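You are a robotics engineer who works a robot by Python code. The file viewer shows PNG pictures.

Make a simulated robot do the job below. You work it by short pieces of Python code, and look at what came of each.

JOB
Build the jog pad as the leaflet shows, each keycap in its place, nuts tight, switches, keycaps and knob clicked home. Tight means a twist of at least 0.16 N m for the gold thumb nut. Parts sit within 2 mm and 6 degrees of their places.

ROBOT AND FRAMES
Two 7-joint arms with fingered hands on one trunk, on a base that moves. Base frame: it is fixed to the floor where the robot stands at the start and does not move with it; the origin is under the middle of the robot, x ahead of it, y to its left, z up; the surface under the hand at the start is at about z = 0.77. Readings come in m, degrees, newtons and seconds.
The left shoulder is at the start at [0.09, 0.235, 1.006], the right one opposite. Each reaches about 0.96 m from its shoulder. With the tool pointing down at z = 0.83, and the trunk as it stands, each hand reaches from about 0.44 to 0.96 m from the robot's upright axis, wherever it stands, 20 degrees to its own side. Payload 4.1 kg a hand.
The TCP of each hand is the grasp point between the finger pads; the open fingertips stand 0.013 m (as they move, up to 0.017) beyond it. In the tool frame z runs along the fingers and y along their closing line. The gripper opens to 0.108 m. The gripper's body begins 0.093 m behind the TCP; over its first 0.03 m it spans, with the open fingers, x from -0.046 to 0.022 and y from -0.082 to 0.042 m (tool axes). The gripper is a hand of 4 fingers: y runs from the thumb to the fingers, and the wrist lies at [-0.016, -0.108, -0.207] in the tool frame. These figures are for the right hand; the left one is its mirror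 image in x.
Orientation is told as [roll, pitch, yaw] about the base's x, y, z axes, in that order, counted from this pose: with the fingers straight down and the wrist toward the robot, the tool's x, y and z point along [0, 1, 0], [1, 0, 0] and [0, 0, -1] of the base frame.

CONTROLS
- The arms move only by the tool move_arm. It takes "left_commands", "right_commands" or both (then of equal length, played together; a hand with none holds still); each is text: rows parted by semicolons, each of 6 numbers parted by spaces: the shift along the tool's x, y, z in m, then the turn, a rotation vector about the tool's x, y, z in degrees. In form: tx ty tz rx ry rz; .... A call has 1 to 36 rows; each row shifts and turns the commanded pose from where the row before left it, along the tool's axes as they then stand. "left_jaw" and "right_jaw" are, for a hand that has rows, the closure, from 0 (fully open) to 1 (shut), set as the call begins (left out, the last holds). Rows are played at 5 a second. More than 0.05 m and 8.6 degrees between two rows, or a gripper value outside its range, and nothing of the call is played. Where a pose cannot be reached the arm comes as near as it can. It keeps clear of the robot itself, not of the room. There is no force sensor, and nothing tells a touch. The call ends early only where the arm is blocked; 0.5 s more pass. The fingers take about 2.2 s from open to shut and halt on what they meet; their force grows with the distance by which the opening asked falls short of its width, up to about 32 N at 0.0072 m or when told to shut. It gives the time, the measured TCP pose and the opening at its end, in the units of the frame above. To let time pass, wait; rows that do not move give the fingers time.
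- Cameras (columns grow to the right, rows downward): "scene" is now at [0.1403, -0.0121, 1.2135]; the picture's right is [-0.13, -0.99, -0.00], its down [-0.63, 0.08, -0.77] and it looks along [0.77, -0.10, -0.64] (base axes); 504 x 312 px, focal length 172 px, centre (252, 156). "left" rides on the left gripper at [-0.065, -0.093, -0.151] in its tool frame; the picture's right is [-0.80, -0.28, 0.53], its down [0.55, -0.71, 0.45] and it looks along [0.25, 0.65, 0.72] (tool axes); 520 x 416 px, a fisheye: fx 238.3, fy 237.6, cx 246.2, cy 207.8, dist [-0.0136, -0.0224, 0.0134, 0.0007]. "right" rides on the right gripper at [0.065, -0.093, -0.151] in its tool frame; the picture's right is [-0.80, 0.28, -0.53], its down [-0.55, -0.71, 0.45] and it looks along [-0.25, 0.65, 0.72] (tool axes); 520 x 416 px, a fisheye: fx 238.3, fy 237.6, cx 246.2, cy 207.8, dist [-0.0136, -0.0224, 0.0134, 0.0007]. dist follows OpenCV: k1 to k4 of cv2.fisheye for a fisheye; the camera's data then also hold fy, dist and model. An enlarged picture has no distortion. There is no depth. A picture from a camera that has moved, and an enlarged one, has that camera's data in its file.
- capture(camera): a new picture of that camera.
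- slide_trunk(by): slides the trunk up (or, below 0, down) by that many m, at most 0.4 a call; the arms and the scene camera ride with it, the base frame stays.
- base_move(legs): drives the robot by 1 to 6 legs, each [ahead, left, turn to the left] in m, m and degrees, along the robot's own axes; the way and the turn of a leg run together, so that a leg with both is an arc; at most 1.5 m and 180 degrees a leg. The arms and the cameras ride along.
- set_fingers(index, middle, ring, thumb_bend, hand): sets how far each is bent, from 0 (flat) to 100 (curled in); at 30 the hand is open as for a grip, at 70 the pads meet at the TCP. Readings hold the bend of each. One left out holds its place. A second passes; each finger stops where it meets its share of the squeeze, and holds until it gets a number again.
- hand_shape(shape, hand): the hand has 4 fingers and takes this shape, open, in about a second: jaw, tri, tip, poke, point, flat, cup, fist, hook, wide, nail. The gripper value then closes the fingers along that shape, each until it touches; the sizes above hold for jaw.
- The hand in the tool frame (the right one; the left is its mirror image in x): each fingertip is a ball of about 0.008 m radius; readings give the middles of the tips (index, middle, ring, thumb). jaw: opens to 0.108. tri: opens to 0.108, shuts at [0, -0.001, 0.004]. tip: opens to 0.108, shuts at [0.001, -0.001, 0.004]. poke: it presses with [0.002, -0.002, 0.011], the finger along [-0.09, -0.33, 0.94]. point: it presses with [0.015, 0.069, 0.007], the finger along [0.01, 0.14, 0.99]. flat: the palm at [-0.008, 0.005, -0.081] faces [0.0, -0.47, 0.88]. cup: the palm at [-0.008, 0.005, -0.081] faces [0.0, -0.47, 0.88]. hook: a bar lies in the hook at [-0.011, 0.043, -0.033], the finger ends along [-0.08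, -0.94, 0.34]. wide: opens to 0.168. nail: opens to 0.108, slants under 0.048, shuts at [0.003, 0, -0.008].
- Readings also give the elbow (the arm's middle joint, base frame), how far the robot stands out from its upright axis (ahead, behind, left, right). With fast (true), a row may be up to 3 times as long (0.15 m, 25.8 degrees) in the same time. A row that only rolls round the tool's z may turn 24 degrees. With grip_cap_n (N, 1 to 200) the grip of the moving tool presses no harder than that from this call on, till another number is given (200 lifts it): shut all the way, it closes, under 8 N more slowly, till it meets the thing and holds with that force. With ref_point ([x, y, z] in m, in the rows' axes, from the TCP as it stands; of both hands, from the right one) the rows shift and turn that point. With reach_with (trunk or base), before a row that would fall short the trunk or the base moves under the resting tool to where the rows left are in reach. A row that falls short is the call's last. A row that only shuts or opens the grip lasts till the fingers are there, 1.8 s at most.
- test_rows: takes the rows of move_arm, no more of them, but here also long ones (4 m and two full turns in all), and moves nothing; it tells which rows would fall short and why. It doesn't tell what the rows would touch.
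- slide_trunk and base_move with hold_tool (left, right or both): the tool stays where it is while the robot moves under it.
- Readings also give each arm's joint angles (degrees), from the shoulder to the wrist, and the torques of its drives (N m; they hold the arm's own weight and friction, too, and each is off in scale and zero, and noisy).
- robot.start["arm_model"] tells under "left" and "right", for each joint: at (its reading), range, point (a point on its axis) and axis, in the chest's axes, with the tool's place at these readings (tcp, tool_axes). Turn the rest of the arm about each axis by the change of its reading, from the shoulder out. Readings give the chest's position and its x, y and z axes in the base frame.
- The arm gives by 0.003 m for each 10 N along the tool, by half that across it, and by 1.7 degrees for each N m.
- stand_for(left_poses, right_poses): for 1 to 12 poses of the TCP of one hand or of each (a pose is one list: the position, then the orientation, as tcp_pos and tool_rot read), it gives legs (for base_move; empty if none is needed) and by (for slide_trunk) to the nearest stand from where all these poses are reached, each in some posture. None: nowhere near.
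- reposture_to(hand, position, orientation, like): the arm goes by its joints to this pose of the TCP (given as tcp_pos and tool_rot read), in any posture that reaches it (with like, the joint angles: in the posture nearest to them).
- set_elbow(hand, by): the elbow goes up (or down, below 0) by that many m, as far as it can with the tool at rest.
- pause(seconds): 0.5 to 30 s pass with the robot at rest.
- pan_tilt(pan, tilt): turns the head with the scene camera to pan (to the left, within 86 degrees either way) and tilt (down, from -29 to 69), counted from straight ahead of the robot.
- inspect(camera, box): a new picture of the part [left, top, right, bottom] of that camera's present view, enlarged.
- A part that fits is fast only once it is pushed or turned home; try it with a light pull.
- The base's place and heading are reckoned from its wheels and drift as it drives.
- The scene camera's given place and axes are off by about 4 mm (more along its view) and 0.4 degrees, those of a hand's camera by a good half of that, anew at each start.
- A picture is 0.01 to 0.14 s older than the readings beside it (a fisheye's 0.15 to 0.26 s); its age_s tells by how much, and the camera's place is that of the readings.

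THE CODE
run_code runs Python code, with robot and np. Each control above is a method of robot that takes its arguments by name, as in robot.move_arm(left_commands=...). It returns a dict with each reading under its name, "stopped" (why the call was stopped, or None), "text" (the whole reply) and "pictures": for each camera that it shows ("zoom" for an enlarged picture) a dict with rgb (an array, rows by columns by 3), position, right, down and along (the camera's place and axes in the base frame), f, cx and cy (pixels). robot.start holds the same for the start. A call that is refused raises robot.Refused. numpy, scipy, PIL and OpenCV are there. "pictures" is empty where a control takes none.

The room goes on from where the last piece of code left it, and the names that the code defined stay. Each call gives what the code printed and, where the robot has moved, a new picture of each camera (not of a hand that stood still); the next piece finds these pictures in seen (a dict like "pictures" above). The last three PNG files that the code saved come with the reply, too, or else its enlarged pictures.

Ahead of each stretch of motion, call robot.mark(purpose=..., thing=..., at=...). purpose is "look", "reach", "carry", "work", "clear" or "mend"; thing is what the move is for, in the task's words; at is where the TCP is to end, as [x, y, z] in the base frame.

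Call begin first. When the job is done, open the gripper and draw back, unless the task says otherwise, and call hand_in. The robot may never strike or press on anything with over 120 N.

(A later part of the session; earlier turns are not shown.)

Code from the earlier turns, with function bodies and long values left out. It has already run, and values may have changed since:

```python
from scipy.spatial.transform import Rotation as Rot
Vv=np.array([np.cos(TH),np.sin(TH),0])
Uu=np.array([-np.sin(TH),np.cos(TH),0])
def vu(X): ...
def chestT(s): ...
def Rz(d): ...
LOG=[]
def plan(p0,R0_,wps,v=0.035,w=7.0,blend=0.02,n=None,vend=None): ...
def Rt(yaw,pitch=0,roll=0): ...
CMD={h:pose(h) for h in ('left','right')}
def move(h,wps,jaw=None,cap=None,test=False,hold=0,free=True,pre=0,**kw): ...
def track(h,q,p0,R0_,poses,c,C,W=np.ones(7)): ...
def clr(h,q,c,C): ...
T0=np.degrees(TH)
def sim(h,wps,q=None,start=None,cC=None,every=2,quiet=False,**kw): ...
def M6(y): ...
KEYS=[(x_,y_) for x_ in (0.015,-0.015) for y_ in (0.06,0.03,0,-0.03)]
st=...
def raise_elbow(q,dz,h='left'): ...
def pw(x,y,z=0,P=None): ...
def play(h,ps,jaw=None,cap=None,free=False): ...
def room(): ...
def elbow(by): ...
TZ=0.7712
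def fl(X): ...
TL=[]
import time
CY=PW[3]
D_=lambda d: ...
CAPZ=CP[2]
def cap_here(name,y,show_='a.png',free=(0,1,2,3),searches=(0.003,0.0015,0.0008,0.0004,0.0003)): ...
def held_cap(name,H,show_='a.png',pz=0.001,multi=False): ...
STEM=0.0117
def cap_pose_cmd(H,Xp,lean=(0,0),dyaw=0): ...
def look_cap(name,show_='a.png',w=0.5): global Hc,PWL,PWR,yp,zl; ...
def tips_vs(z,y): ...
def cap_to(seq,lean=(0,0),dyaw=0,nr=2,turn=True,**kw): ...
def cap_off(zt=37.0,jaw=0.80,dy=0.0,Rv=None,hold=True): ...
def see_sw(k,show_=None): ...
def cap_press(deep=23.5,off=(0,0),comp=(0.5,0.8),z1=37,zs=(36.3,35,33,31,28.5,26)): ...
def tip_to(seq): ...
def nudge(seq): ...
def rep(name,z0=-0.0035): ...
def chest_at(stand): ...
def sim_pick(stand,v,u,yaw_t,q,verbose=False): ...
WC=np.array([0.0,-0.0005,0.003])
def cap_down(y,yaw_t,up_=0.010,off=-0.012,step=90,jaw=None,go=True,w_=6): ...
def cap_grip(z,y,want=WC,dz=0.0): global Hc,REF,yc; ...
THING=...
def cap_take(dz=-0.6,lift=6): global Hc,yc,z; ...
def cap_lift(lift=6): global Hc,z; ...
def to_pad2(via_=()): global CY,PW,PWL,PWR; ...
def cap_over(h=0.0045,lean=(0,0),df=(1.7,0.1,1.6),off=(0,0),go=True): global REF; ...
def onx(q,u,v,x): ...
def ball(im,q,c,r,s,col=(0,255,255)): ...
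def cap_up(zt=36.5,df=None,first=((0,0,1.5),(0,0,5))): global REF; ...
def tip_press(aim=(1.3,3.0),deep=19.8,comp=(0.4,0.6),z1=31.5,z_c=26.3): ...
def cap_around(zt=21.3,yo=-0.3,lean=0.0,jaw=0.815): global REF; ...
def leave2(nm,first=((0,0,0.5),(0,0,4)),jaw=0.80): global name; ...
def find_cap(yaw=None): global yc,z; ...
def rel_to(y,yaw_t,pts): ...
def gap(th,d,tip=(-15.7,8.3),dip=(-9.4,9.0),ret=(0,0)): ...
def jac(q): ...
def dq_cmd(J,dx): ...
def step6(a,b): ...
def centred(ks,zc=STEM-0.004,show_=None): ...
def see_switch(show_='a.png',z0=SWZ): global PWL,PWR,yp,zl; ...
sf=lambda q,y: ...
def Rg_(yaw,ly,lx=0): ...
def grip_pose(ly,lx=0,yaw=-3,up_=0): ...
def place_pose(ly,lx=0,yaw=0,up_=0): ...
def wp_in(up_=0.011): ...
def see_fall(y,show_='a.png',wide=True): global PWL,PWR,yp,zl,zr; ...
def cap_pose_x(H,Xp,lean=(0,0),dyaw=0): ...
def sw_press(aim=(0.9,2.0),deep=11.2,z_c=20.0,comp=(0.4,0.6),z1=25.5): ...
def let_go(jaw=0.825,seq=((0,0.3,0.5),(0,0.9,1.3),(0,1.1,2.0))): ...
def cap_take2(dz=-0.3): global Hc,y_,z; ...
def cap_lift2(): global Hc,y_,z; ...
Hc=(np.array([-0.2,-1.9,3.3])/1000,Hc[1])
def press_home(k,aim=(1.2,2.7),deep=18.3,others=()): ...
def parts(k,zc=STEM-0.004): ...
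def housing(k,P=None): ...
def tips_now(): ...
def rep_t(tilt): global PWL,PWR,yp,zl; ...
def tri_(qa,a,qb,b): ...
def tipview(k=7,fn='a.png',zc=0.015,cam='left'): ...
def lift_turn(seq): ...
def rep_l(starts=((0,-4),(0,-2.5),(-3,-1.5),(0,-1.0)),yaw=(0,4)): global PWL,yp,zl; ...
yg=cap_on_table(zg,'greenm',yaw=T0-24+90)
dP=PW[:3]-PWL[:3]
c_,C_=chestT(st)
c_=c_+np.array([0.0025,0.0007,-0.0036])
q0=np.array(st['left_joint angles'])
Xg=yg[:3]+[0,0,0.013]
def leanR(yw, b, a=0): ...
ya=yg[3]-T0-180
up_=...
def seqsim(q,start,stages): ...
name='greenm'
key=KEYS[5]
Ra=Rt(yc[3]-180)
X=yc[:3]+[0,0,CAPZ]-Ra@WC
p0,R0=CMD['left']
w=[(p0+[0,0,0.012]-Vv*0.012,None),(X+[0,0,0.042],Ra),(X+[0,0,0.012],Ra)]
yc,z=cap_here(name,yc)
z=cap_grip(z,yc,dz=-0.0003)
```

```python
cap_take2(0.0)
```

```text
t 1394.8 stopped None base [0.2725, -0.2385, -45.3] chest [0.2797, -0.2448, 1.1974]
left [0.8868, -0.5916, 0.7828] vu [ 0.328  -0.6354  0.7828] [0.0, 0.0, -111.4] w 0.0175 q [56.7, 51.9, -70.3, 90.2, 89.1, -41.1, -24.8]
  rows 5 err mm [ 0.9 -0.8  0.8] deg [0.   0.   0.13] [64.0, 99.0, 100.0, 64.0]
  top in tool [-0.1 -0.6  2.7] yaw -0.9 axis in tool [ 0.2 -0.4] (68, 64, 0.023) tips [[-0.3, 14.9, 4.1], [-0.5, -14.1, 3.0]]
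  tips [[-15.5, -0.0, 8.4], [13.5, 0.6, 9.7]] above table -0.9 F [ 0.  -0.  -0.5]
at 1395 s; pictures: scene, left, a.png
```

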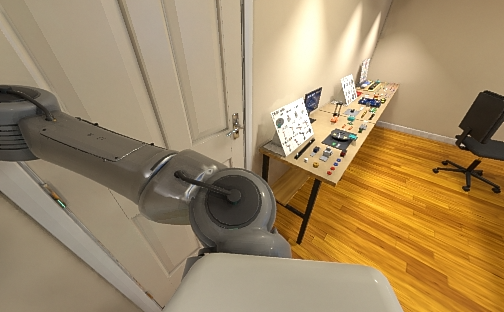

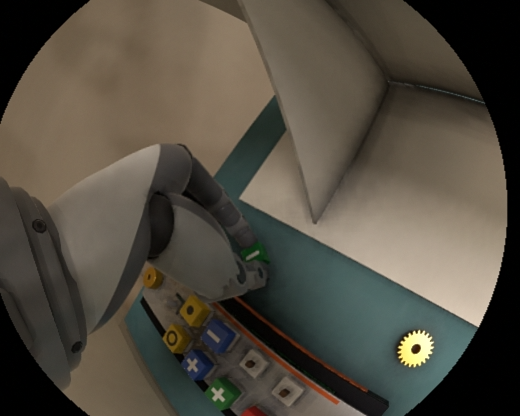

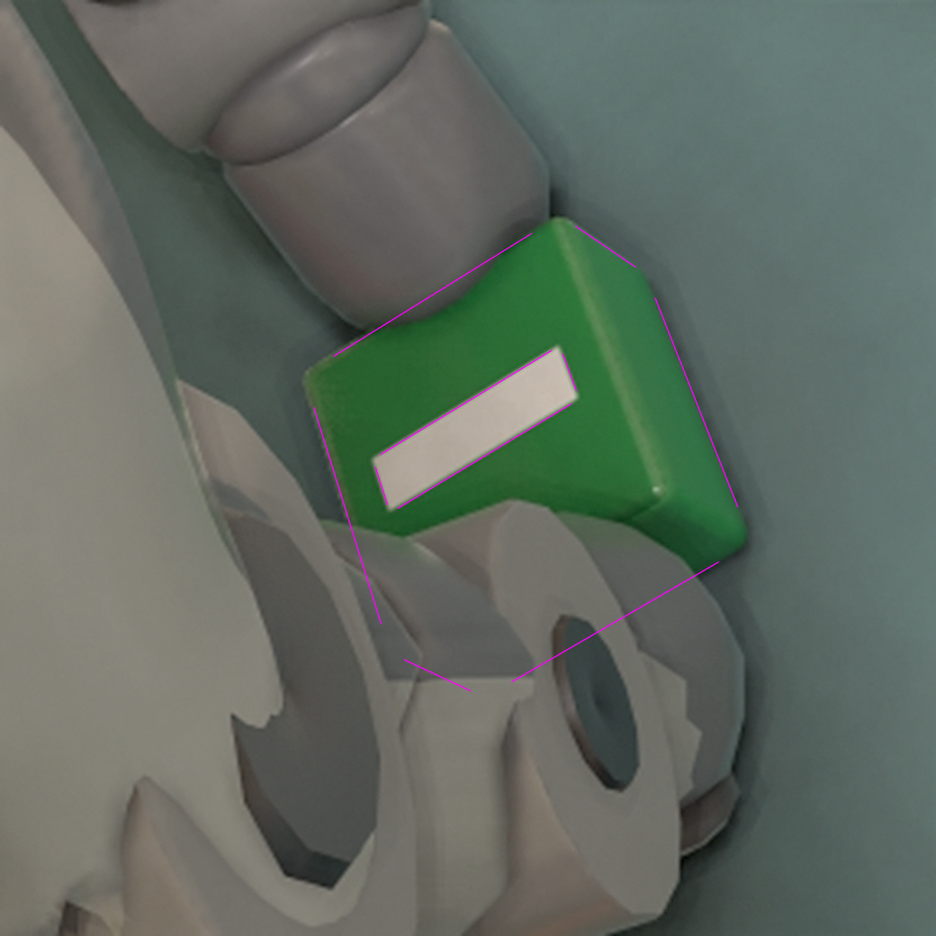

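```python
p0,R0=CMD['left'];a=-172-(np.degrees(np.arctan2(R0[1,1],R0[0,1]))-T0);print(a)
Rb=Rz(a)@R0;n=13;s=np.r_[0.0,0.02,np.linspace(0.08,0.94,9),0.99,1.0];hz=np.r_[1.5,3.2,4.2,4.5,4.5,4.5,4.5,4.5,4.5,4.2,3.4,2.0,1.0]
ps=[(p0+[0,0,h/1000],Rz(a*t)@R0) for t,h in zip(s,hz)]
c_,C_=chestT(st);c_=c_+np.array([0.0025,0.0007,-0.0036]);o=track('left',np.array(st['left_joint angles']),p0,R0,ps,c_,C_);cl=[clr('left',qq,c_,C_) for qq,e in o];print([min(c[i] for c in cl) for i in range(3)],np.round(o[-1][0]))
robot.mark(purpose='carry',thing=THING[name]+', turned so that its bar lies along the case',at=fl(p0));REF=[LOG[-1]]
if min(min(c)[0] for c in cl)>0.015:
    play('left',ps);time.sleep(0.4);y_,Hc,z=held_cap(name,Hc,pz=0.0004);print('  tips',tips_vs(z,y_),'above table %.1f'%((y_[2]-TZ)*1000),room())
```

```text
-52.97053114258428
[(0.027, 'leaf'), (0.021, 'back'), (0.021, 'g2')] [ 64.  36. -64.  58. 112. -81. -93.]
t 1397.7 stopped None base [0.2725, -0.2385, -45.3] chest [0.279, -0.2446, 1.1978]
left [0.886, -0.5911, 0.7851] vu [ 0.3273 -0.6348  0.7851] [0.2, -0.2, -164.3] w 0.0175 q [63.1, 36.4, -62.5, 58.7, 111.2, -81.2, -92.8]
  rows 13 err mm [ 0.1 -0.3  2.1] deg [-0.25  0.14  0.2 ] [64.0, 100.0, 100.0, 64.0]
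  top in tool [-0.1 -0.6  2.5] yaw -0.8 axis in tool [0.5 0.5] (68, 66, 0.022) tips [[-0.3, 14.9, 4.1], [-0.5, -14.1, 3.0]]
  tips [[-15.5, -0.0, 8.5], [13.5, 0.6, 9.3]] above table 1.3 (0.018, 'back')
at 1398 s; pictures: scene, left, a.png
```

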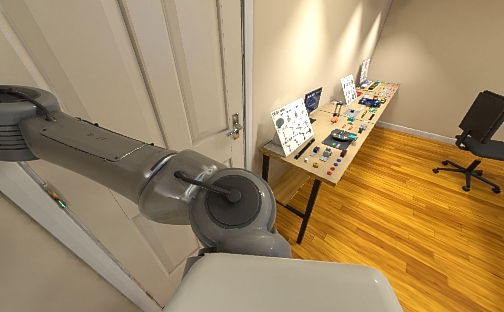

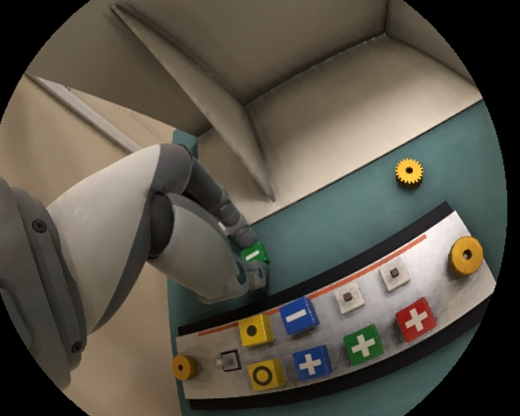

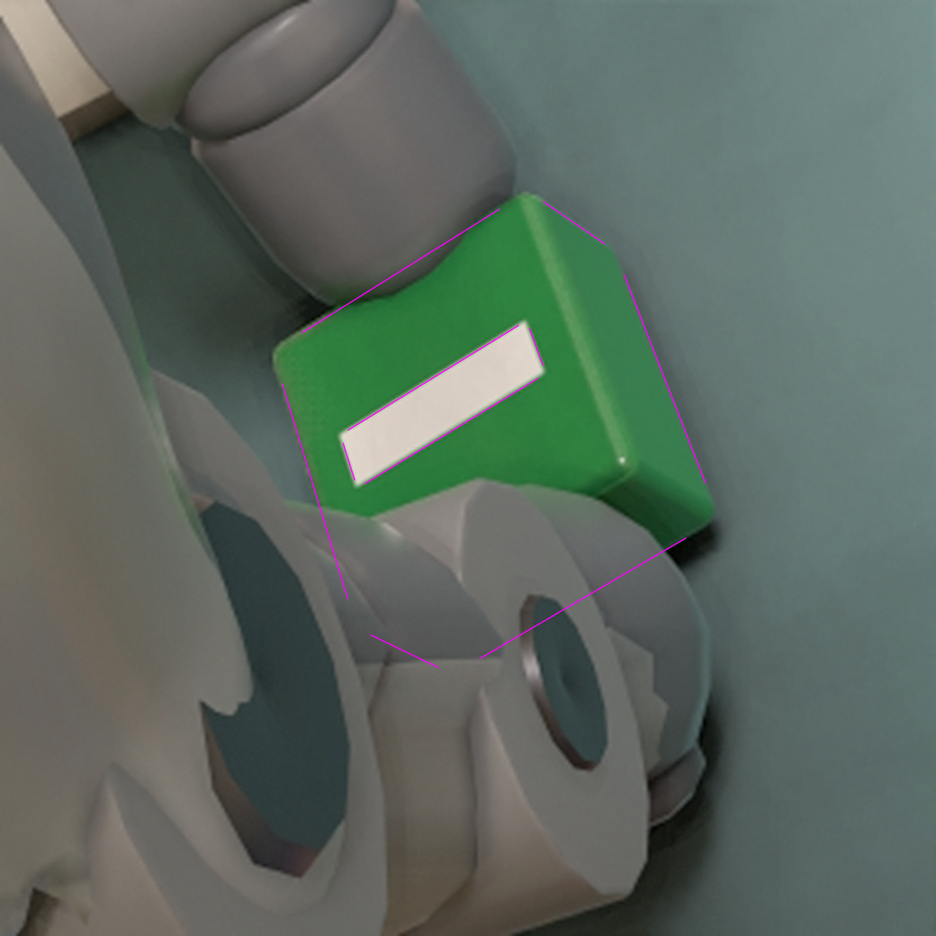

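```python
p0,R0=CMD['left'];ycap=y_.copy();ycap[2]=TZ;ycap[4:]=0;ybar=ycap[3]+90-T0;ybar=(ybar+180)%180-180;print('bar',ybar)
Rc=leanR(ybar,-5);ph=p0+[0,0,0.0125]
pre=[(p0+[0,0,d/1000],R0) for d in (-1.0,-1.3,-1.3,0.5,5,10)]
ps=pre+plan(pre[-1][0],R0,[(p0+[0,0,0.015],Rz(12)@R0),(ph,Rc)],v=0.03,w=8,blend=0.0)
o=track('left',np.array(st['left_joint angles']),p0,R0,ps,c_,C_);cl=[clr('left',qq,c_,C_) for qq,e in o];print(len(ps),[min(c[i] for c in cl) for i in range(3)],np.round(o[-1][0]))
P_=[(p0,R0)]+ps;print('max turn',max(np.degrees(Rot.from_matrix(b[1]@a[1].T).magnitude()) for a,b in zip(P_[:-1],P_[1:])))
robot.mark(purpose='reach',thing=THING[name],at=fl(p0))
if min(min(c)[0] for c in cl)>0.015:
    play('left',ps,jaw=0.77,cap=5);time.sleep(0.6);yc,z=cap_here(name,ycap);print(room(),tips_vs(z,yc))
```

```text
bar -82.59872201305143
20 [(0.024, 'leaf'), (0.021, 'back'), (0.021, 'g2')] [ 50.  53. -68. 100.  49. -43.  38.]
max turn 7.339093731317181
t 1402.1 stopped None base [0.2725, -0.2385, -45.3] chest [0.2788, -0.2442, 1.1962]
left [0.8866, -0.592, 0.7973] vu [ 0.3278 -0.6357  0.7973] [-5.0, -0.1, -75.1] w 0.0267 q [50.5, 53.8, -69.4, 100.2, 49.5, -41.8, 38.7]
  rows 20 err mm [ 0.7 -1.2  1.8] deg [-0.1  -0.02 -0.  ] [60.0, 93.0, 95.0, 60.0]
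sfit [ 0.885  -0.5914  0.7712 14.9925  0.      0.    ] (74, 74, 0.031)
  top in tool: by size [ 0.4 -0.4 16.9] by table [ 0.2 -0.6 16.5] yaw -0.1 (74, 74, 0.024) cmd z-TZ 24.3
(0.033, 'leaf') [[0.7, -20.5, 22.9], [2.3, 20.8, 23.3]]
at 1402 s; pictures: scene, left, a.png
```

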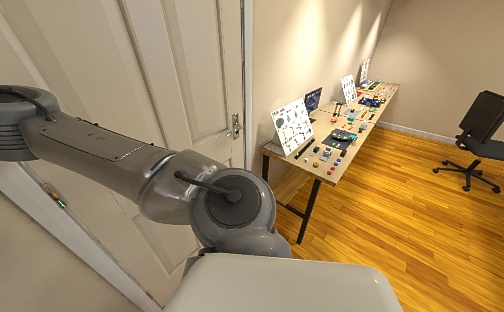

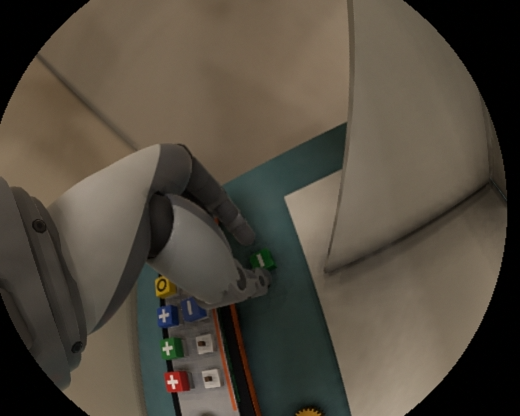

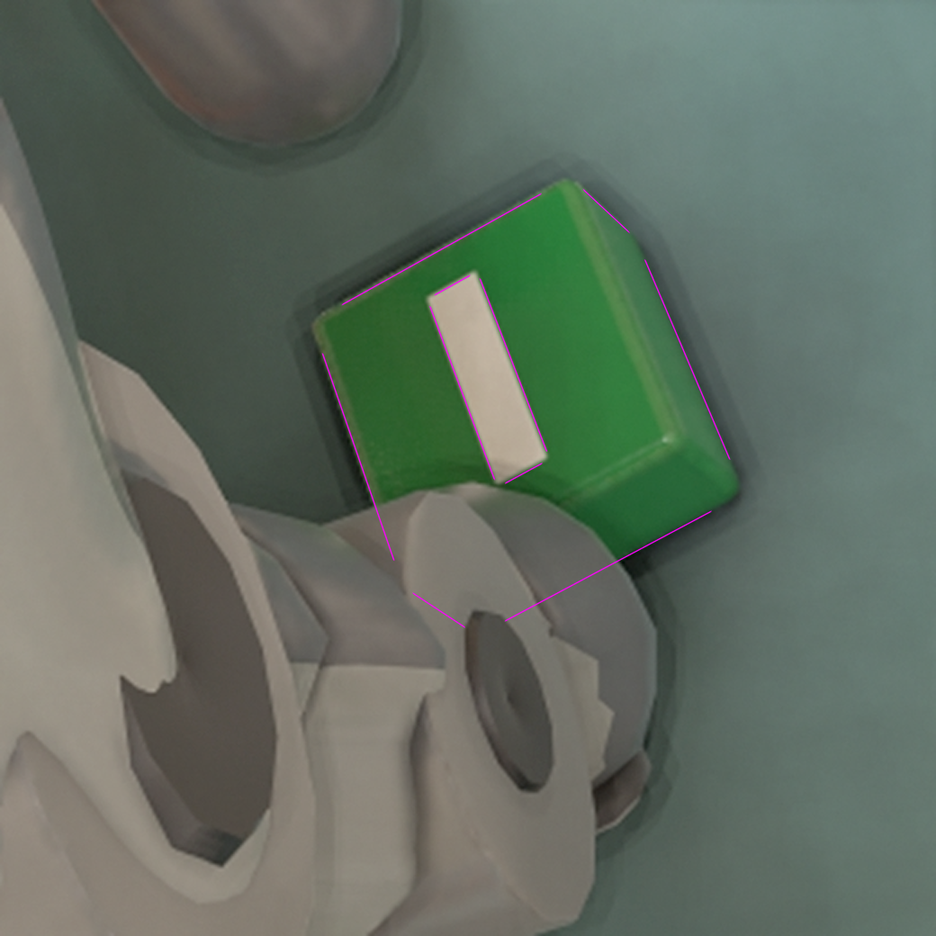

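```python
z=cap_grip(z,yc,dz=-0.0003);print(room())
```

```text
step [ -0.9  -0.3 -14. ] turn -0.1
t 1403.1 stopped None base [0.2725, -0.2385, -45.3] chest [0.2788, -0.2442, 1.1962]
left [0.8857, -0.5915, 0.7834] vu [ 0.327  -0.6351  0.7834] [-5.0, -0.1, -75.2] w 0.0267 q [49.5, 52.8, -69.6, 98.9, 48.4, -40.9, 38.4]
  rows 4 err mm [ 0.7 -0.4  1.9] deg [-0.1  -0.02 -0.04] [60.0, 93.0, 95.0, 60.0]
sfit [ 0.885  -0.5915  0.7712 14.878   0.      0.    ] (76, 69, 0.056)
  top in tool: by size [ 0.3 -0.5  4.1] by table [-0.2 -1.3  2.8] yaw -0.3 (76, 74, 0.022) cmd z-TZ 10.3
  tips [[-0.2, -20.9, 9.8], [1.2, 20.5, 10.1]] F [-0.7 -1.7 -1.7]
(0.039, 'leaf')
at 1403 s; pictures: scene, left, a.png
```

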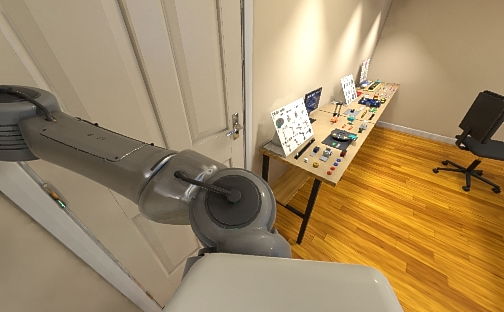

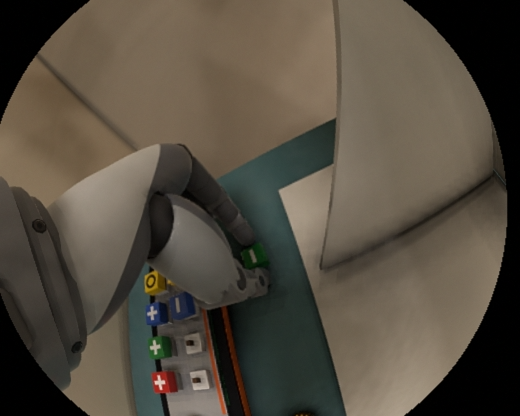

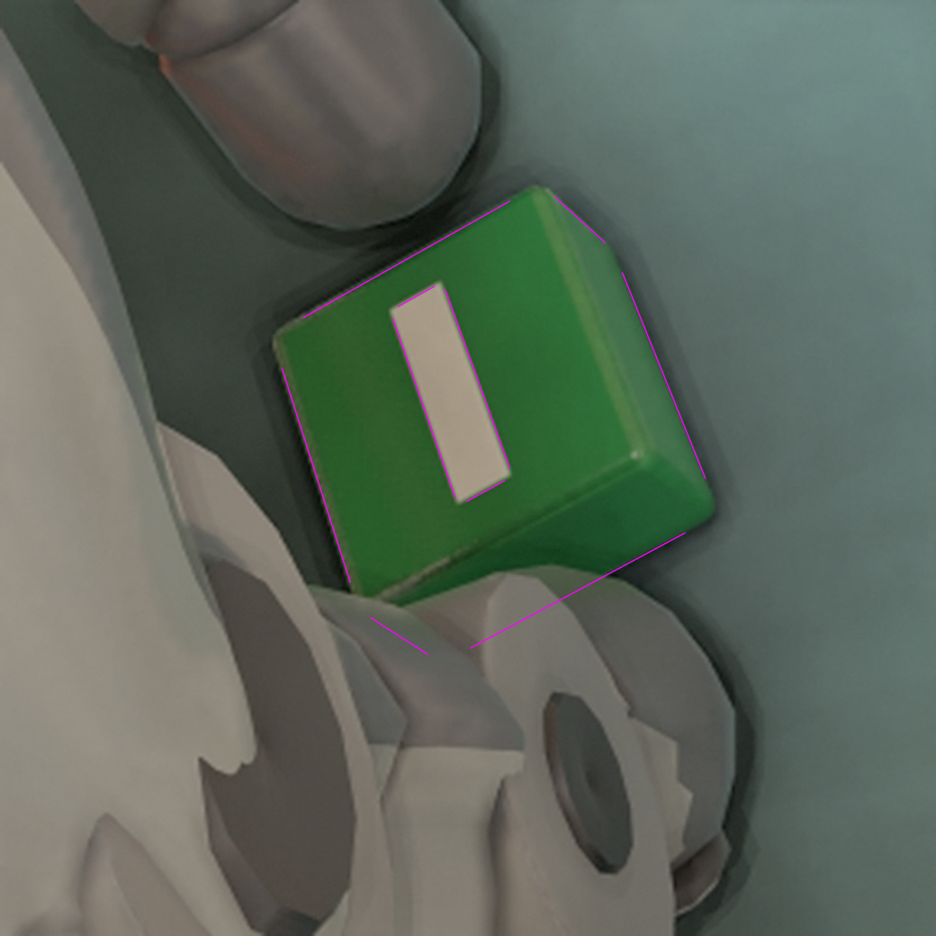

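```python
cap_take2(-1.0)
```

```text
t 1404.6 stopped None base [0.2725, -0.2385, -45.3] chest [0.2786, -0.2441, 1.1963]
left [0.8855, -0.591, 0.7829] vu [ 0.3268 -0.6346  0.7829] [-5.0, -0.2, -75.2] w 0.0153 q [49.3, 52.8, -69.5, 98.9, 48.2, -40.8, 38.4]
  rows 5 err mm [0.5 0.1 2.4] deg [-0.2  -0.05 -0.04] [64.0, 96.0, 98.0, 63.0]
  top in tool [-0.1 -1.3  2.2] yaw -0.4 axis in tool [-4.8  6.8] (69, 60, 0.025) tips [[-1.0, 13.4, 5.2], [-0.2, -15.7, 2.1]]
  tips [[-1.1, -15.0, 8.7], [-0.2, 14.3, 8.3]] above table -0.0 F [-0.4 -2.   0.9]
at 1405 s; pictures: scene, left, a.png
```

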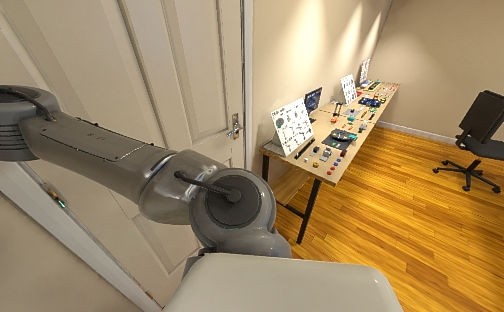

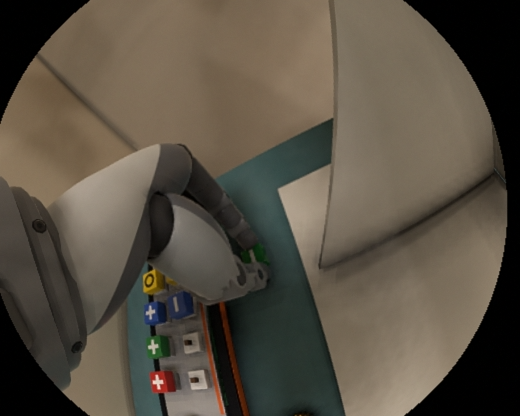

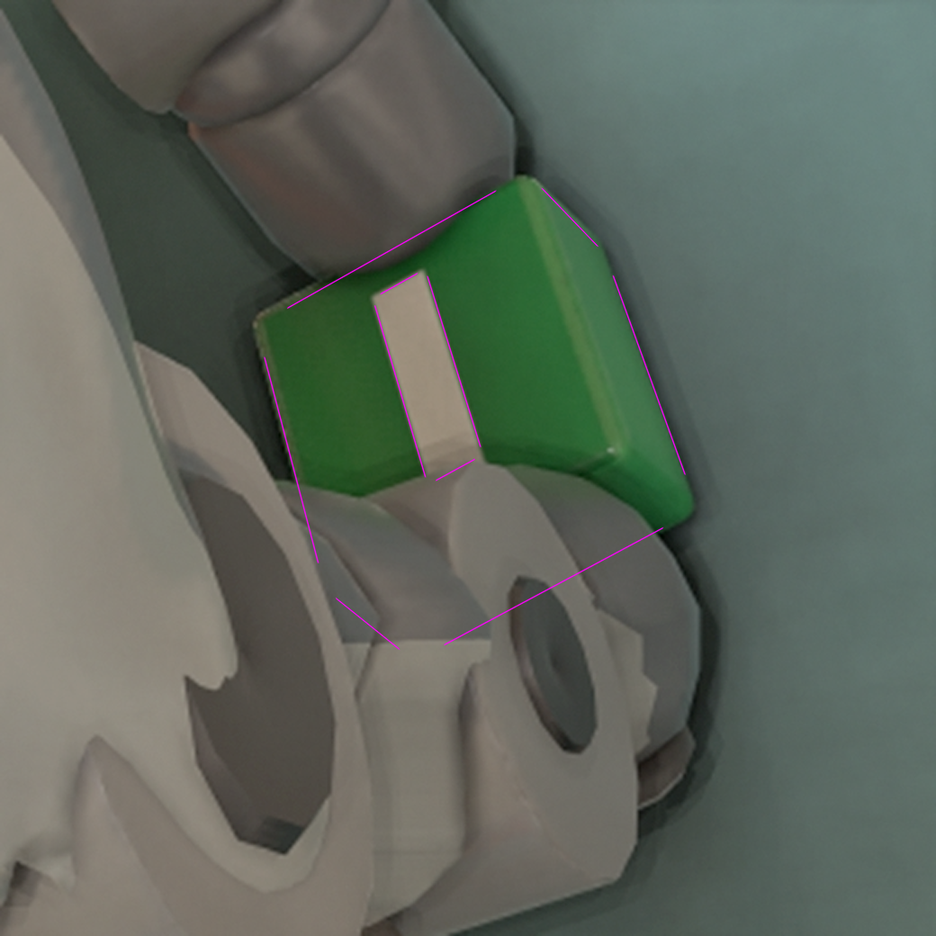

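```python
cap_lift2();print(st['left_bend'])
for i in (120,121,122,123,146,147,148,149,156,157,158,159,162,163,164,165):
    t=TL[i];y=t['yp'];k=np.argmin([np.hypot(y[0]-a,y[1]-b) for a,b in KEYS]);print(i,k,np.round((y[:3]-[*KEYS[k],STEM])*1000,2),np.round(np.degrees(M6(y)[:2,2]),1),'tool',np.round(t['tp']*1000-np.r_[KEYS[k],0]*1000,1),'lean',np.round(np.degrees(-t['Rp'][:2,2]),1))
```

```text
t 1405.5 stopped None base [0.2725, -0.2385, -45.3] chest [0.2787, -0.2441, 1.1962]
left [0.8839, -0.5918, 0.7884] vu [ 0.3251 -0.6352  0.7884] [-4.9, -0.1, -75.2] w 0.0128 q [49.7, 53.1, -69.4, 99.5, 48.6, -41.4, 38.6]
  rows 3 err mm [-1.1 -0.7  1.9] deg [-0.07 -0.12 -0.04] [64.0, 99.0, 100.0, 65.0]
  top in tool [-0.1 -1.5  2.5] yaw -1.2 axis in tool [-4.6  2.4] (64, 61, 0.03) tips [[-1.0, 13.4, 5.2], [-0.2, -15.7, 2.1]]
  tips [[-0.8, -15.0, 7.9], [-0.3, 14.2, 9.7]] above table 4.4
[64.0, 99.0, 100.0, 65.0]
120 2 [-0.37  1.58 -0.43] [ 0.3 12.9] tool [-0.6  3.8 23.7] lean [-0.3 14.7]
121 2 [-0.05 -0.49 -0.91] [ 1.  10.9] tool [-0.2  1.9 23. ] lean [-0.2 14.7]
122 2 [-0.08 -0.43 -1.02] [ 0.4 10.6] tool [-0.5  2.  22.7] lean [-0.3 14.7]
123 2 [-0.09  0.01 -2.05] [0.9 4. ] tool [-0.7  2.7 22.9] lean [-0.3 14.7]
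146 1 [ 0.17  0.43 -0.5 ] [ 0.1 14.6] tool [ 1.3  0.9 22.2] lean [ 0.1 16.5]
147 1 [-0.01 -0.25 -1.03] [0.1 5.8] tool [ 1.7  2.  24. ] lean [ 0.1 16.4]
148 1 [-0.01 -0.23 -1.  ] [0.2 5.7] tool [ 1.8  2.  24. ] lean [ 0.1 16.5]
149 1 [-0.11 -0.13 -2.79] [0.4 0. ] tool [ 1.4  2.5 26.5] lean [ 0.1 16.4]
156 0 [-0.04  1.38  6.47] [-0.1 13.3] tool [ 0.2  2.2 31.5] lean [-0.2 14. ]
157 0 [-0.88  0.14  0.06] [-0.1 13.5] tool [-0.6  1.1 25.1] lean [-0.2 14.2]
158 0 [-0.11 -0.08 -0.88] [ 0.6 11.1] tool [ 0.2  1.4 23.9] lean [-0.2 14.2]
159 0 [-0.03  0.27 -2.66] [ 0.2 -0.3] tool [ 0.7  2.6 24.5] lean [-0.2 14.2]
162 6 [-1.11 -1.37  3.58] [ 0.1 13.1] tool [-1.4  0.3 29.1] lean [-0.7 11.6]
163 6 [0.06 0.34 1.86] [-0.2 12.3] tool [-0.3  1.9 27.4] lean [-1.  11.2]
164 6 [-0.07  0.1  -0.25] [-0.3 12.7] tool [-0.4  1.7 25.2] lean [-1.  11.3]
165 6 [-0.06  0.13 -2.85] [1.  0.6] tool [-0.7  3.  25.2] lean [-1.1 11.3]
at 1406 s; pictures: scene, left, a.png
```

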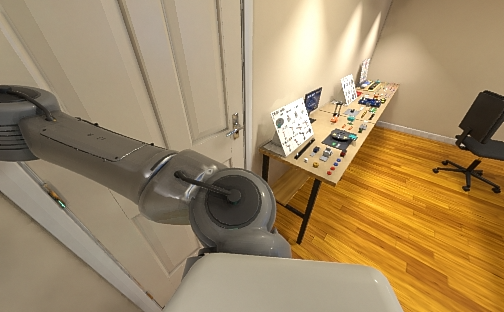

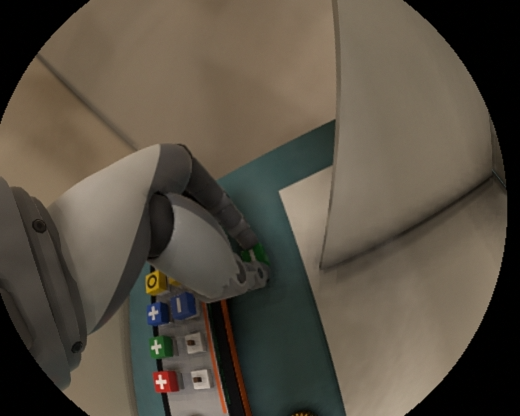

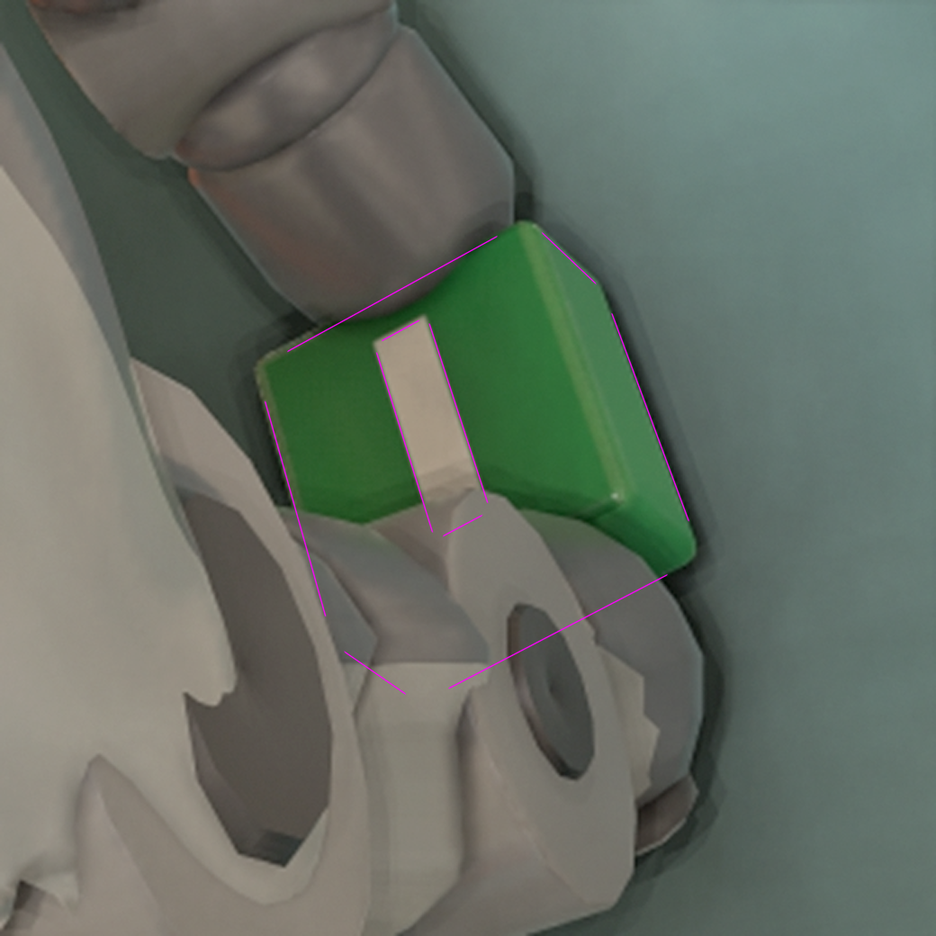

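```python
pg,Rg=cap_pose_cmd(Hc,[key[0],key[1]+0.001,STEM+0.0055],(0,13));pg=pg-Rz(CY)@np.array([-1.3,-2.8,2.0])/1000;p0,R0=CMD['left'];My=Rz(CY)[:,1]
wp=[(p0+up_*0.014,R0),(p0+up_*0.040+Vv*0.016+Uu*0.035,None),(pg+up_*0.013+My*0.003-Vv*0.006,Rg),(pg,Rg)]
print(np.round(vu(pg),3),np.round(vu(p0),3));sim('left',wp,v=0.022,w=4,blend=0.012,every=1)
```

```text
[ 0.385 -0.571  0.816] [ 0.326 -0.635  0.786]
0 [ 0.327 -0.634  0.794] [ 51  53 -69 100  50 -42  39] ((0.031, 'leaf'), (0.063, 'leaf'), (0.031, 'leaf')) 
1 [ 0.33  -0.627  0.806] [ 50  56 -68 102  49 -41  39] ((0.031, 'leaf'), (0.065, 'leaf'), (0.03, 'leaf')) 
2 [ 0.337 -0.612  0.817] [ 47  59 -67 105  47 -38  39] ((0.036, 'leaf'), (0.071, 'leaf'), (0.033, 'leaf')) 
3 [ 0.345 -0.598  0.826] [ 45  62 -65 108  46 -34  38] ((0.044, 'leaf'), (0.08, 'leaf'), (0.04, 'leaf')) 
4 [ 0.359 -0.585  0.827] [ 42  64 -64 108  45 -29  37] ((0.053, 'chart'), (0.079, 'back'), (0.056, 'leaf')) 
5 [ 0.374 -0.573  0.828] [ 40  67 -64 107  45 -23  35] ((0.054, 'chart'), (0.064, 'back'), (0.072, 'leaf')) 
6 [ 0.382 -0.57   0.821] [ 39  67 -64 105  45 -20  33] ((0.055, 'chart'), (0.056, 'back'), (0.065, 'back')) 
7 [ 0.385 -0.571  0.816] [ 40  66 -65 104  46 -19  32] ((0.054, 'chart'), (0.053, 'back'), (0.063, 'back')) 
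rows 8 worst (0.03, 'leaf', 2, 1) end [ 40  66 -65 104  46 -19  32]
at 1406 s; pictures: none, as the robot has not moved
```

```python
robot.mark(purpose='carry',thing=THING[name],at=fl(pg))
move('left',wp,v=0.02,w=4,blend=0.012,free=False);REF=[LOG[-1]];time.sleep(0.5);look_cap(name);print(room())
```

```text
t 1407.6 stopped None base [0.2725, -0.2385, -45.3] chest [0.2789, -0.2437, 1.1962]
left [0.9347, -0.5214, 0.8169] vu [ 0.3847 -0.572   0.8169] [-5.2, -15.5, -78.4] w 0.0128 q [38.6, 66.3, -63.4, 104.6, 46.1, -19.6, 31.7]
  rows 8 err mm [-0.1 -0.7  1.3] deg [-0.23  0.24  0.27] [64.0, 99.0, 100.0, 65.0]
  CAP [0.24 0.73 7.02] yaw -0.3 axis [ 0.1 14.8] | mono [0.24 0.75 7.04] (63, 61, 0.025) right dx,dy [ 0.12 -0.03] (71, 60, 0.036) dz -0.03 top in tool [ 0.1 -1.2  3.1] pad (778, 706, 0.077)
  F [0. 0. 0.] tips [[-15.6, 18.6, 30.1], [-15.3, 47.5, 25.4]]
  tool in plate [-14.54  32.92  31.54] cmd [-13.33  35.24  27.6 ] diff [-1.21 -2.31  3.94] PWL [ 2.75  2.55 -2.16] [10.05  0.04 -0.08]
(0.052, 'back')
at 1408 s; pictures: scene, left, a.png
```

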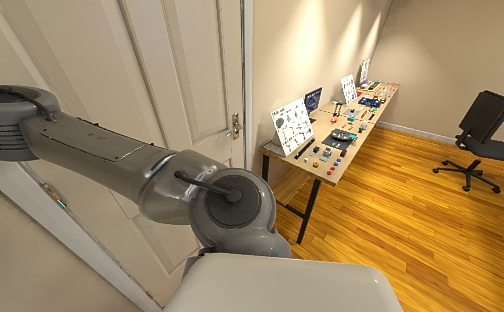

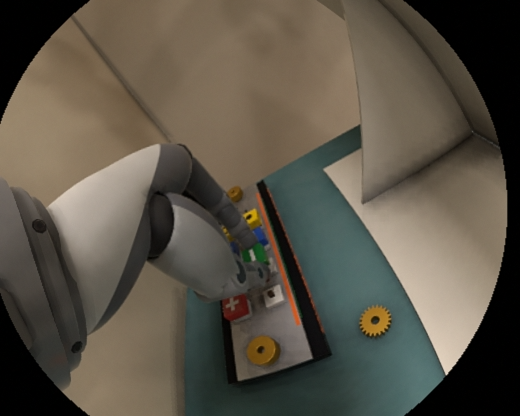

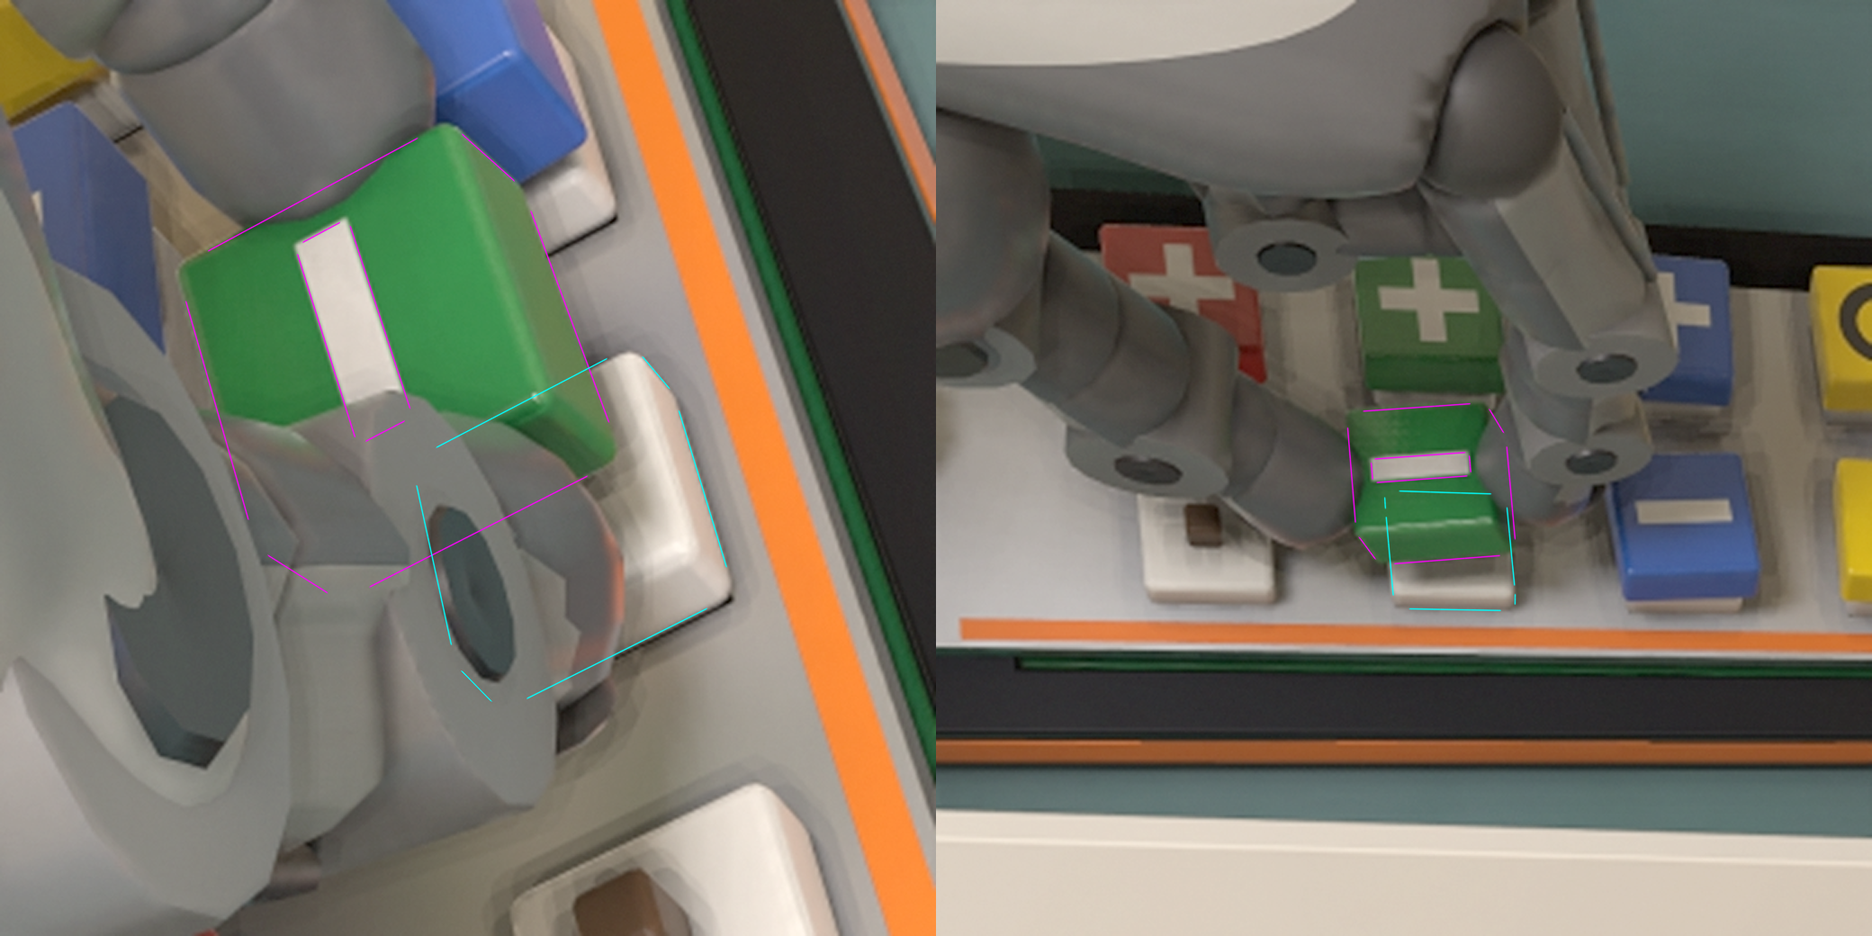

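```python
cap_to([(0.1,0.6,5.2),(0,0.4,3.0),(0,0.3,1.9),(0,0.3,1.7)],lean=(0,13));time.sleep(0.4);look_cap(name)
```

```text
t 1408.5 stopped None base [0.2725, -0.2385, -45.3] chest [0.2789, -0.2439, 1.1967]
left [0.9366, -0.5217, 0.8131] vu [ 0.3865 -0.5726  0.8131] [-4.7, -13.1, -78.6] w 0.0128 q [41.2, 66.1, -66.3, 103.8, 47.2, -20.9, 31.9]
  rows 4 err mm [ 1.9 -0.1  2.7] deg [ 0.17 -0.05 -0.11] [64.0, 99.0, 100.0, 65.0]
  CAP [ 0.51 -0.54  2.29] yaw -0.4 axis [-0.3 12.8] | mono [ 0.52 -0.57  2.26] (63, 61, 0.019) right dx,dy [0.13 0.06] (69, 63, 0.034) dz 0.07 top in tool [ 0.1 -1.2  3.1] pad (745, 660, 0.064)
  F [ 0.2 -0.  -0.3] tips [[-15.4, 16.9, 25.0], [-15.1, 46.0, 21.3]]
  tool in plate [-14.39  31.18  26.91] cmd [-13.6   34.34  22.35] diff [-0.78 -3.16  4.56] PWL [ 0.95  2.56 -1.63] [ 9.92  0.18 -0.06]
at 1408 s; pictures: scene, left, a.png
```

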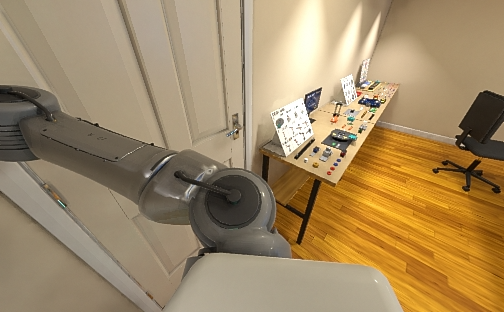

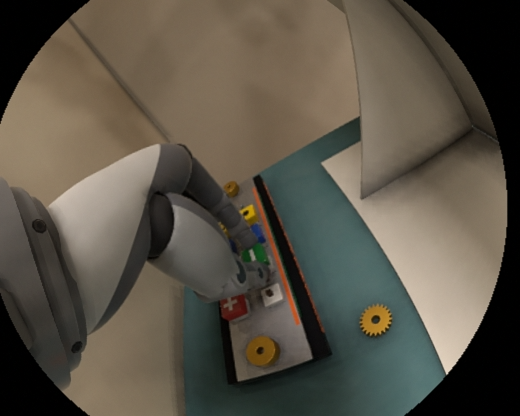

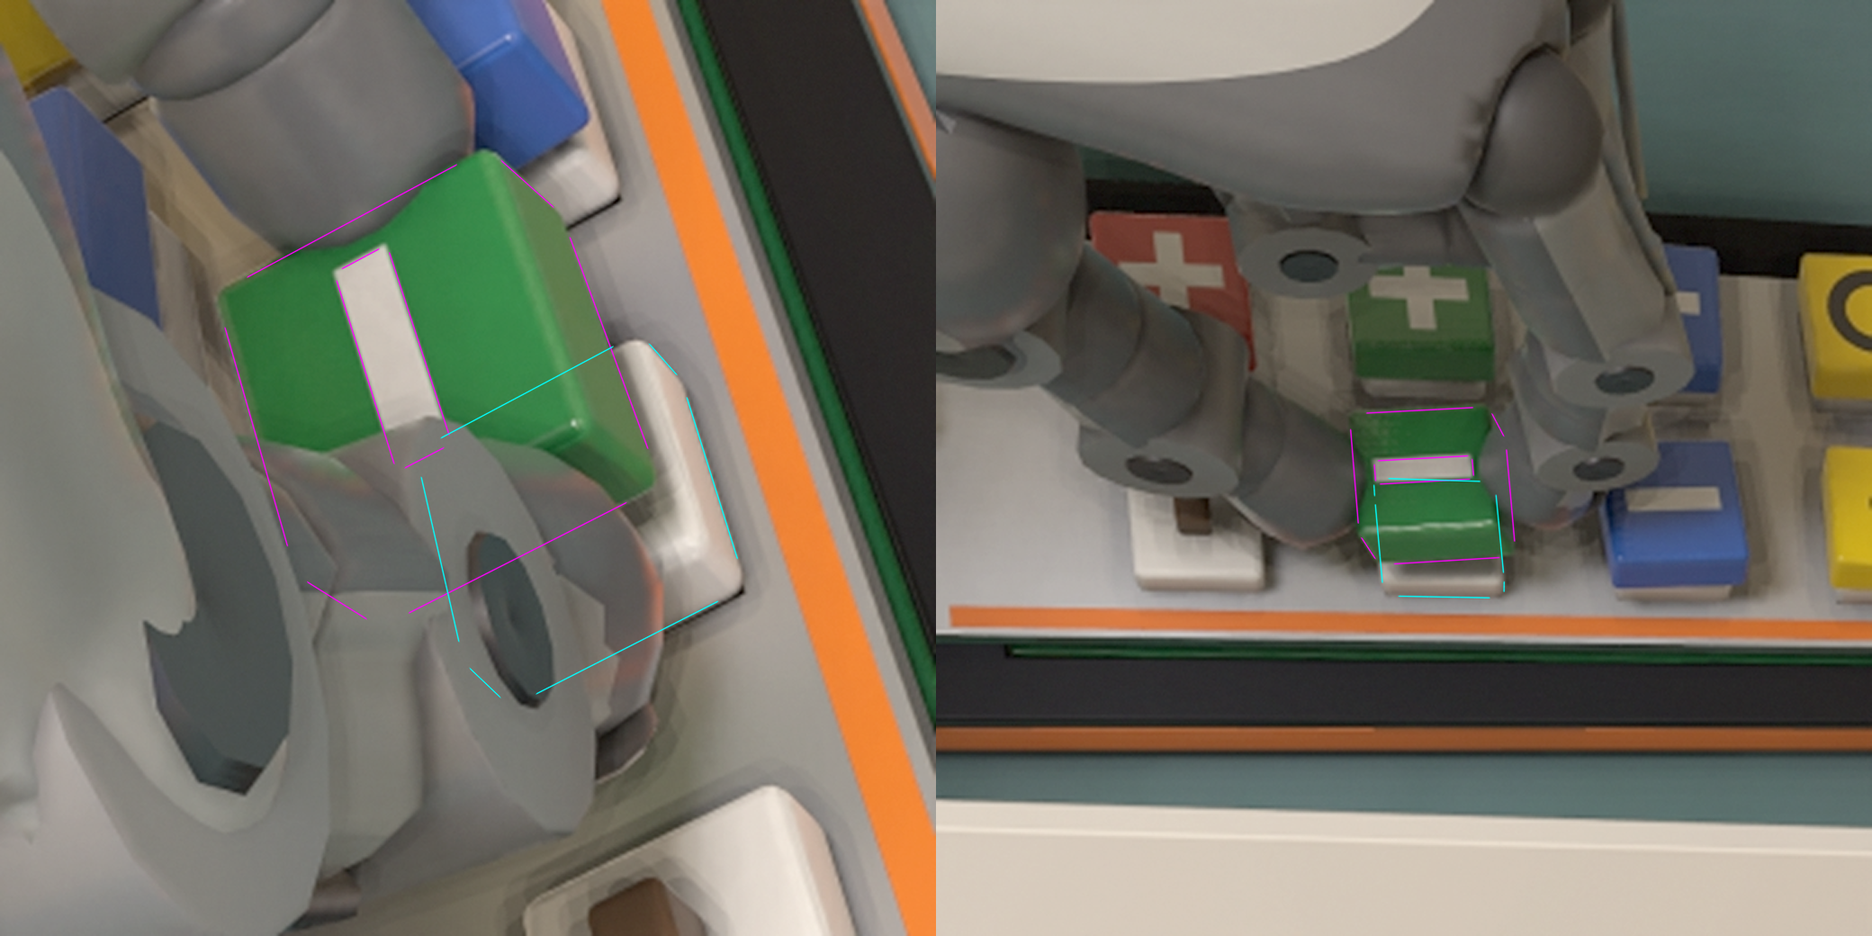

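```python
cap_to([(0.1,0.2,1.9),(-0.1,0.5,1.1),(-0.1,0.5,0.5)],turn=False);time.sleep(0.4);look_cap(name)
```

```text
t 1409.1 stopped None base [0.2725, -0.2385, -45.3] chest [0.2789, -0.244, 1.1967]
left [0.9333, -0.5213, 0.8112] vu [ 0.3833 -0.5717  0.8112] [-4.7, -13.1, -78.6] w 0.0129 q [40.8, 66.0, -66.0, 104.0, 46.7, -21.0, 32.2]
  rows 3 err mm [-0.6 -0.6  2.6] deg [ 0.17 -0.05 -0.11] [64.0, 99.0, 100.0, 65.0]
  CAP [-0.18  0.73  1.02] yaw -0.4 axis [-0.2 12.8] | mono [-0.16  0.68  0.97] (63, 61, 0.02) right dx,dy [0.13 0.09] (70, 62, 0.048) dz 0.11 top in tool [ 0.1 -1.2  3. ] pad (756, 700, 0.077)
  F [0.4 0.8 1.2] tips [[-16.1, 18.2, 23.6], [-15.6, 46.2, 19.7]]
  tool in plate [-15.05  32.41  25.6 ] cmd [-14.21  35.38  20.56] diff [-0.84 -2.98  5.03] PWL [ 1.73  2.7  -3.17] [10.03  0.17  0.  ]
at 1409 s; pictures: scene, a.png
```

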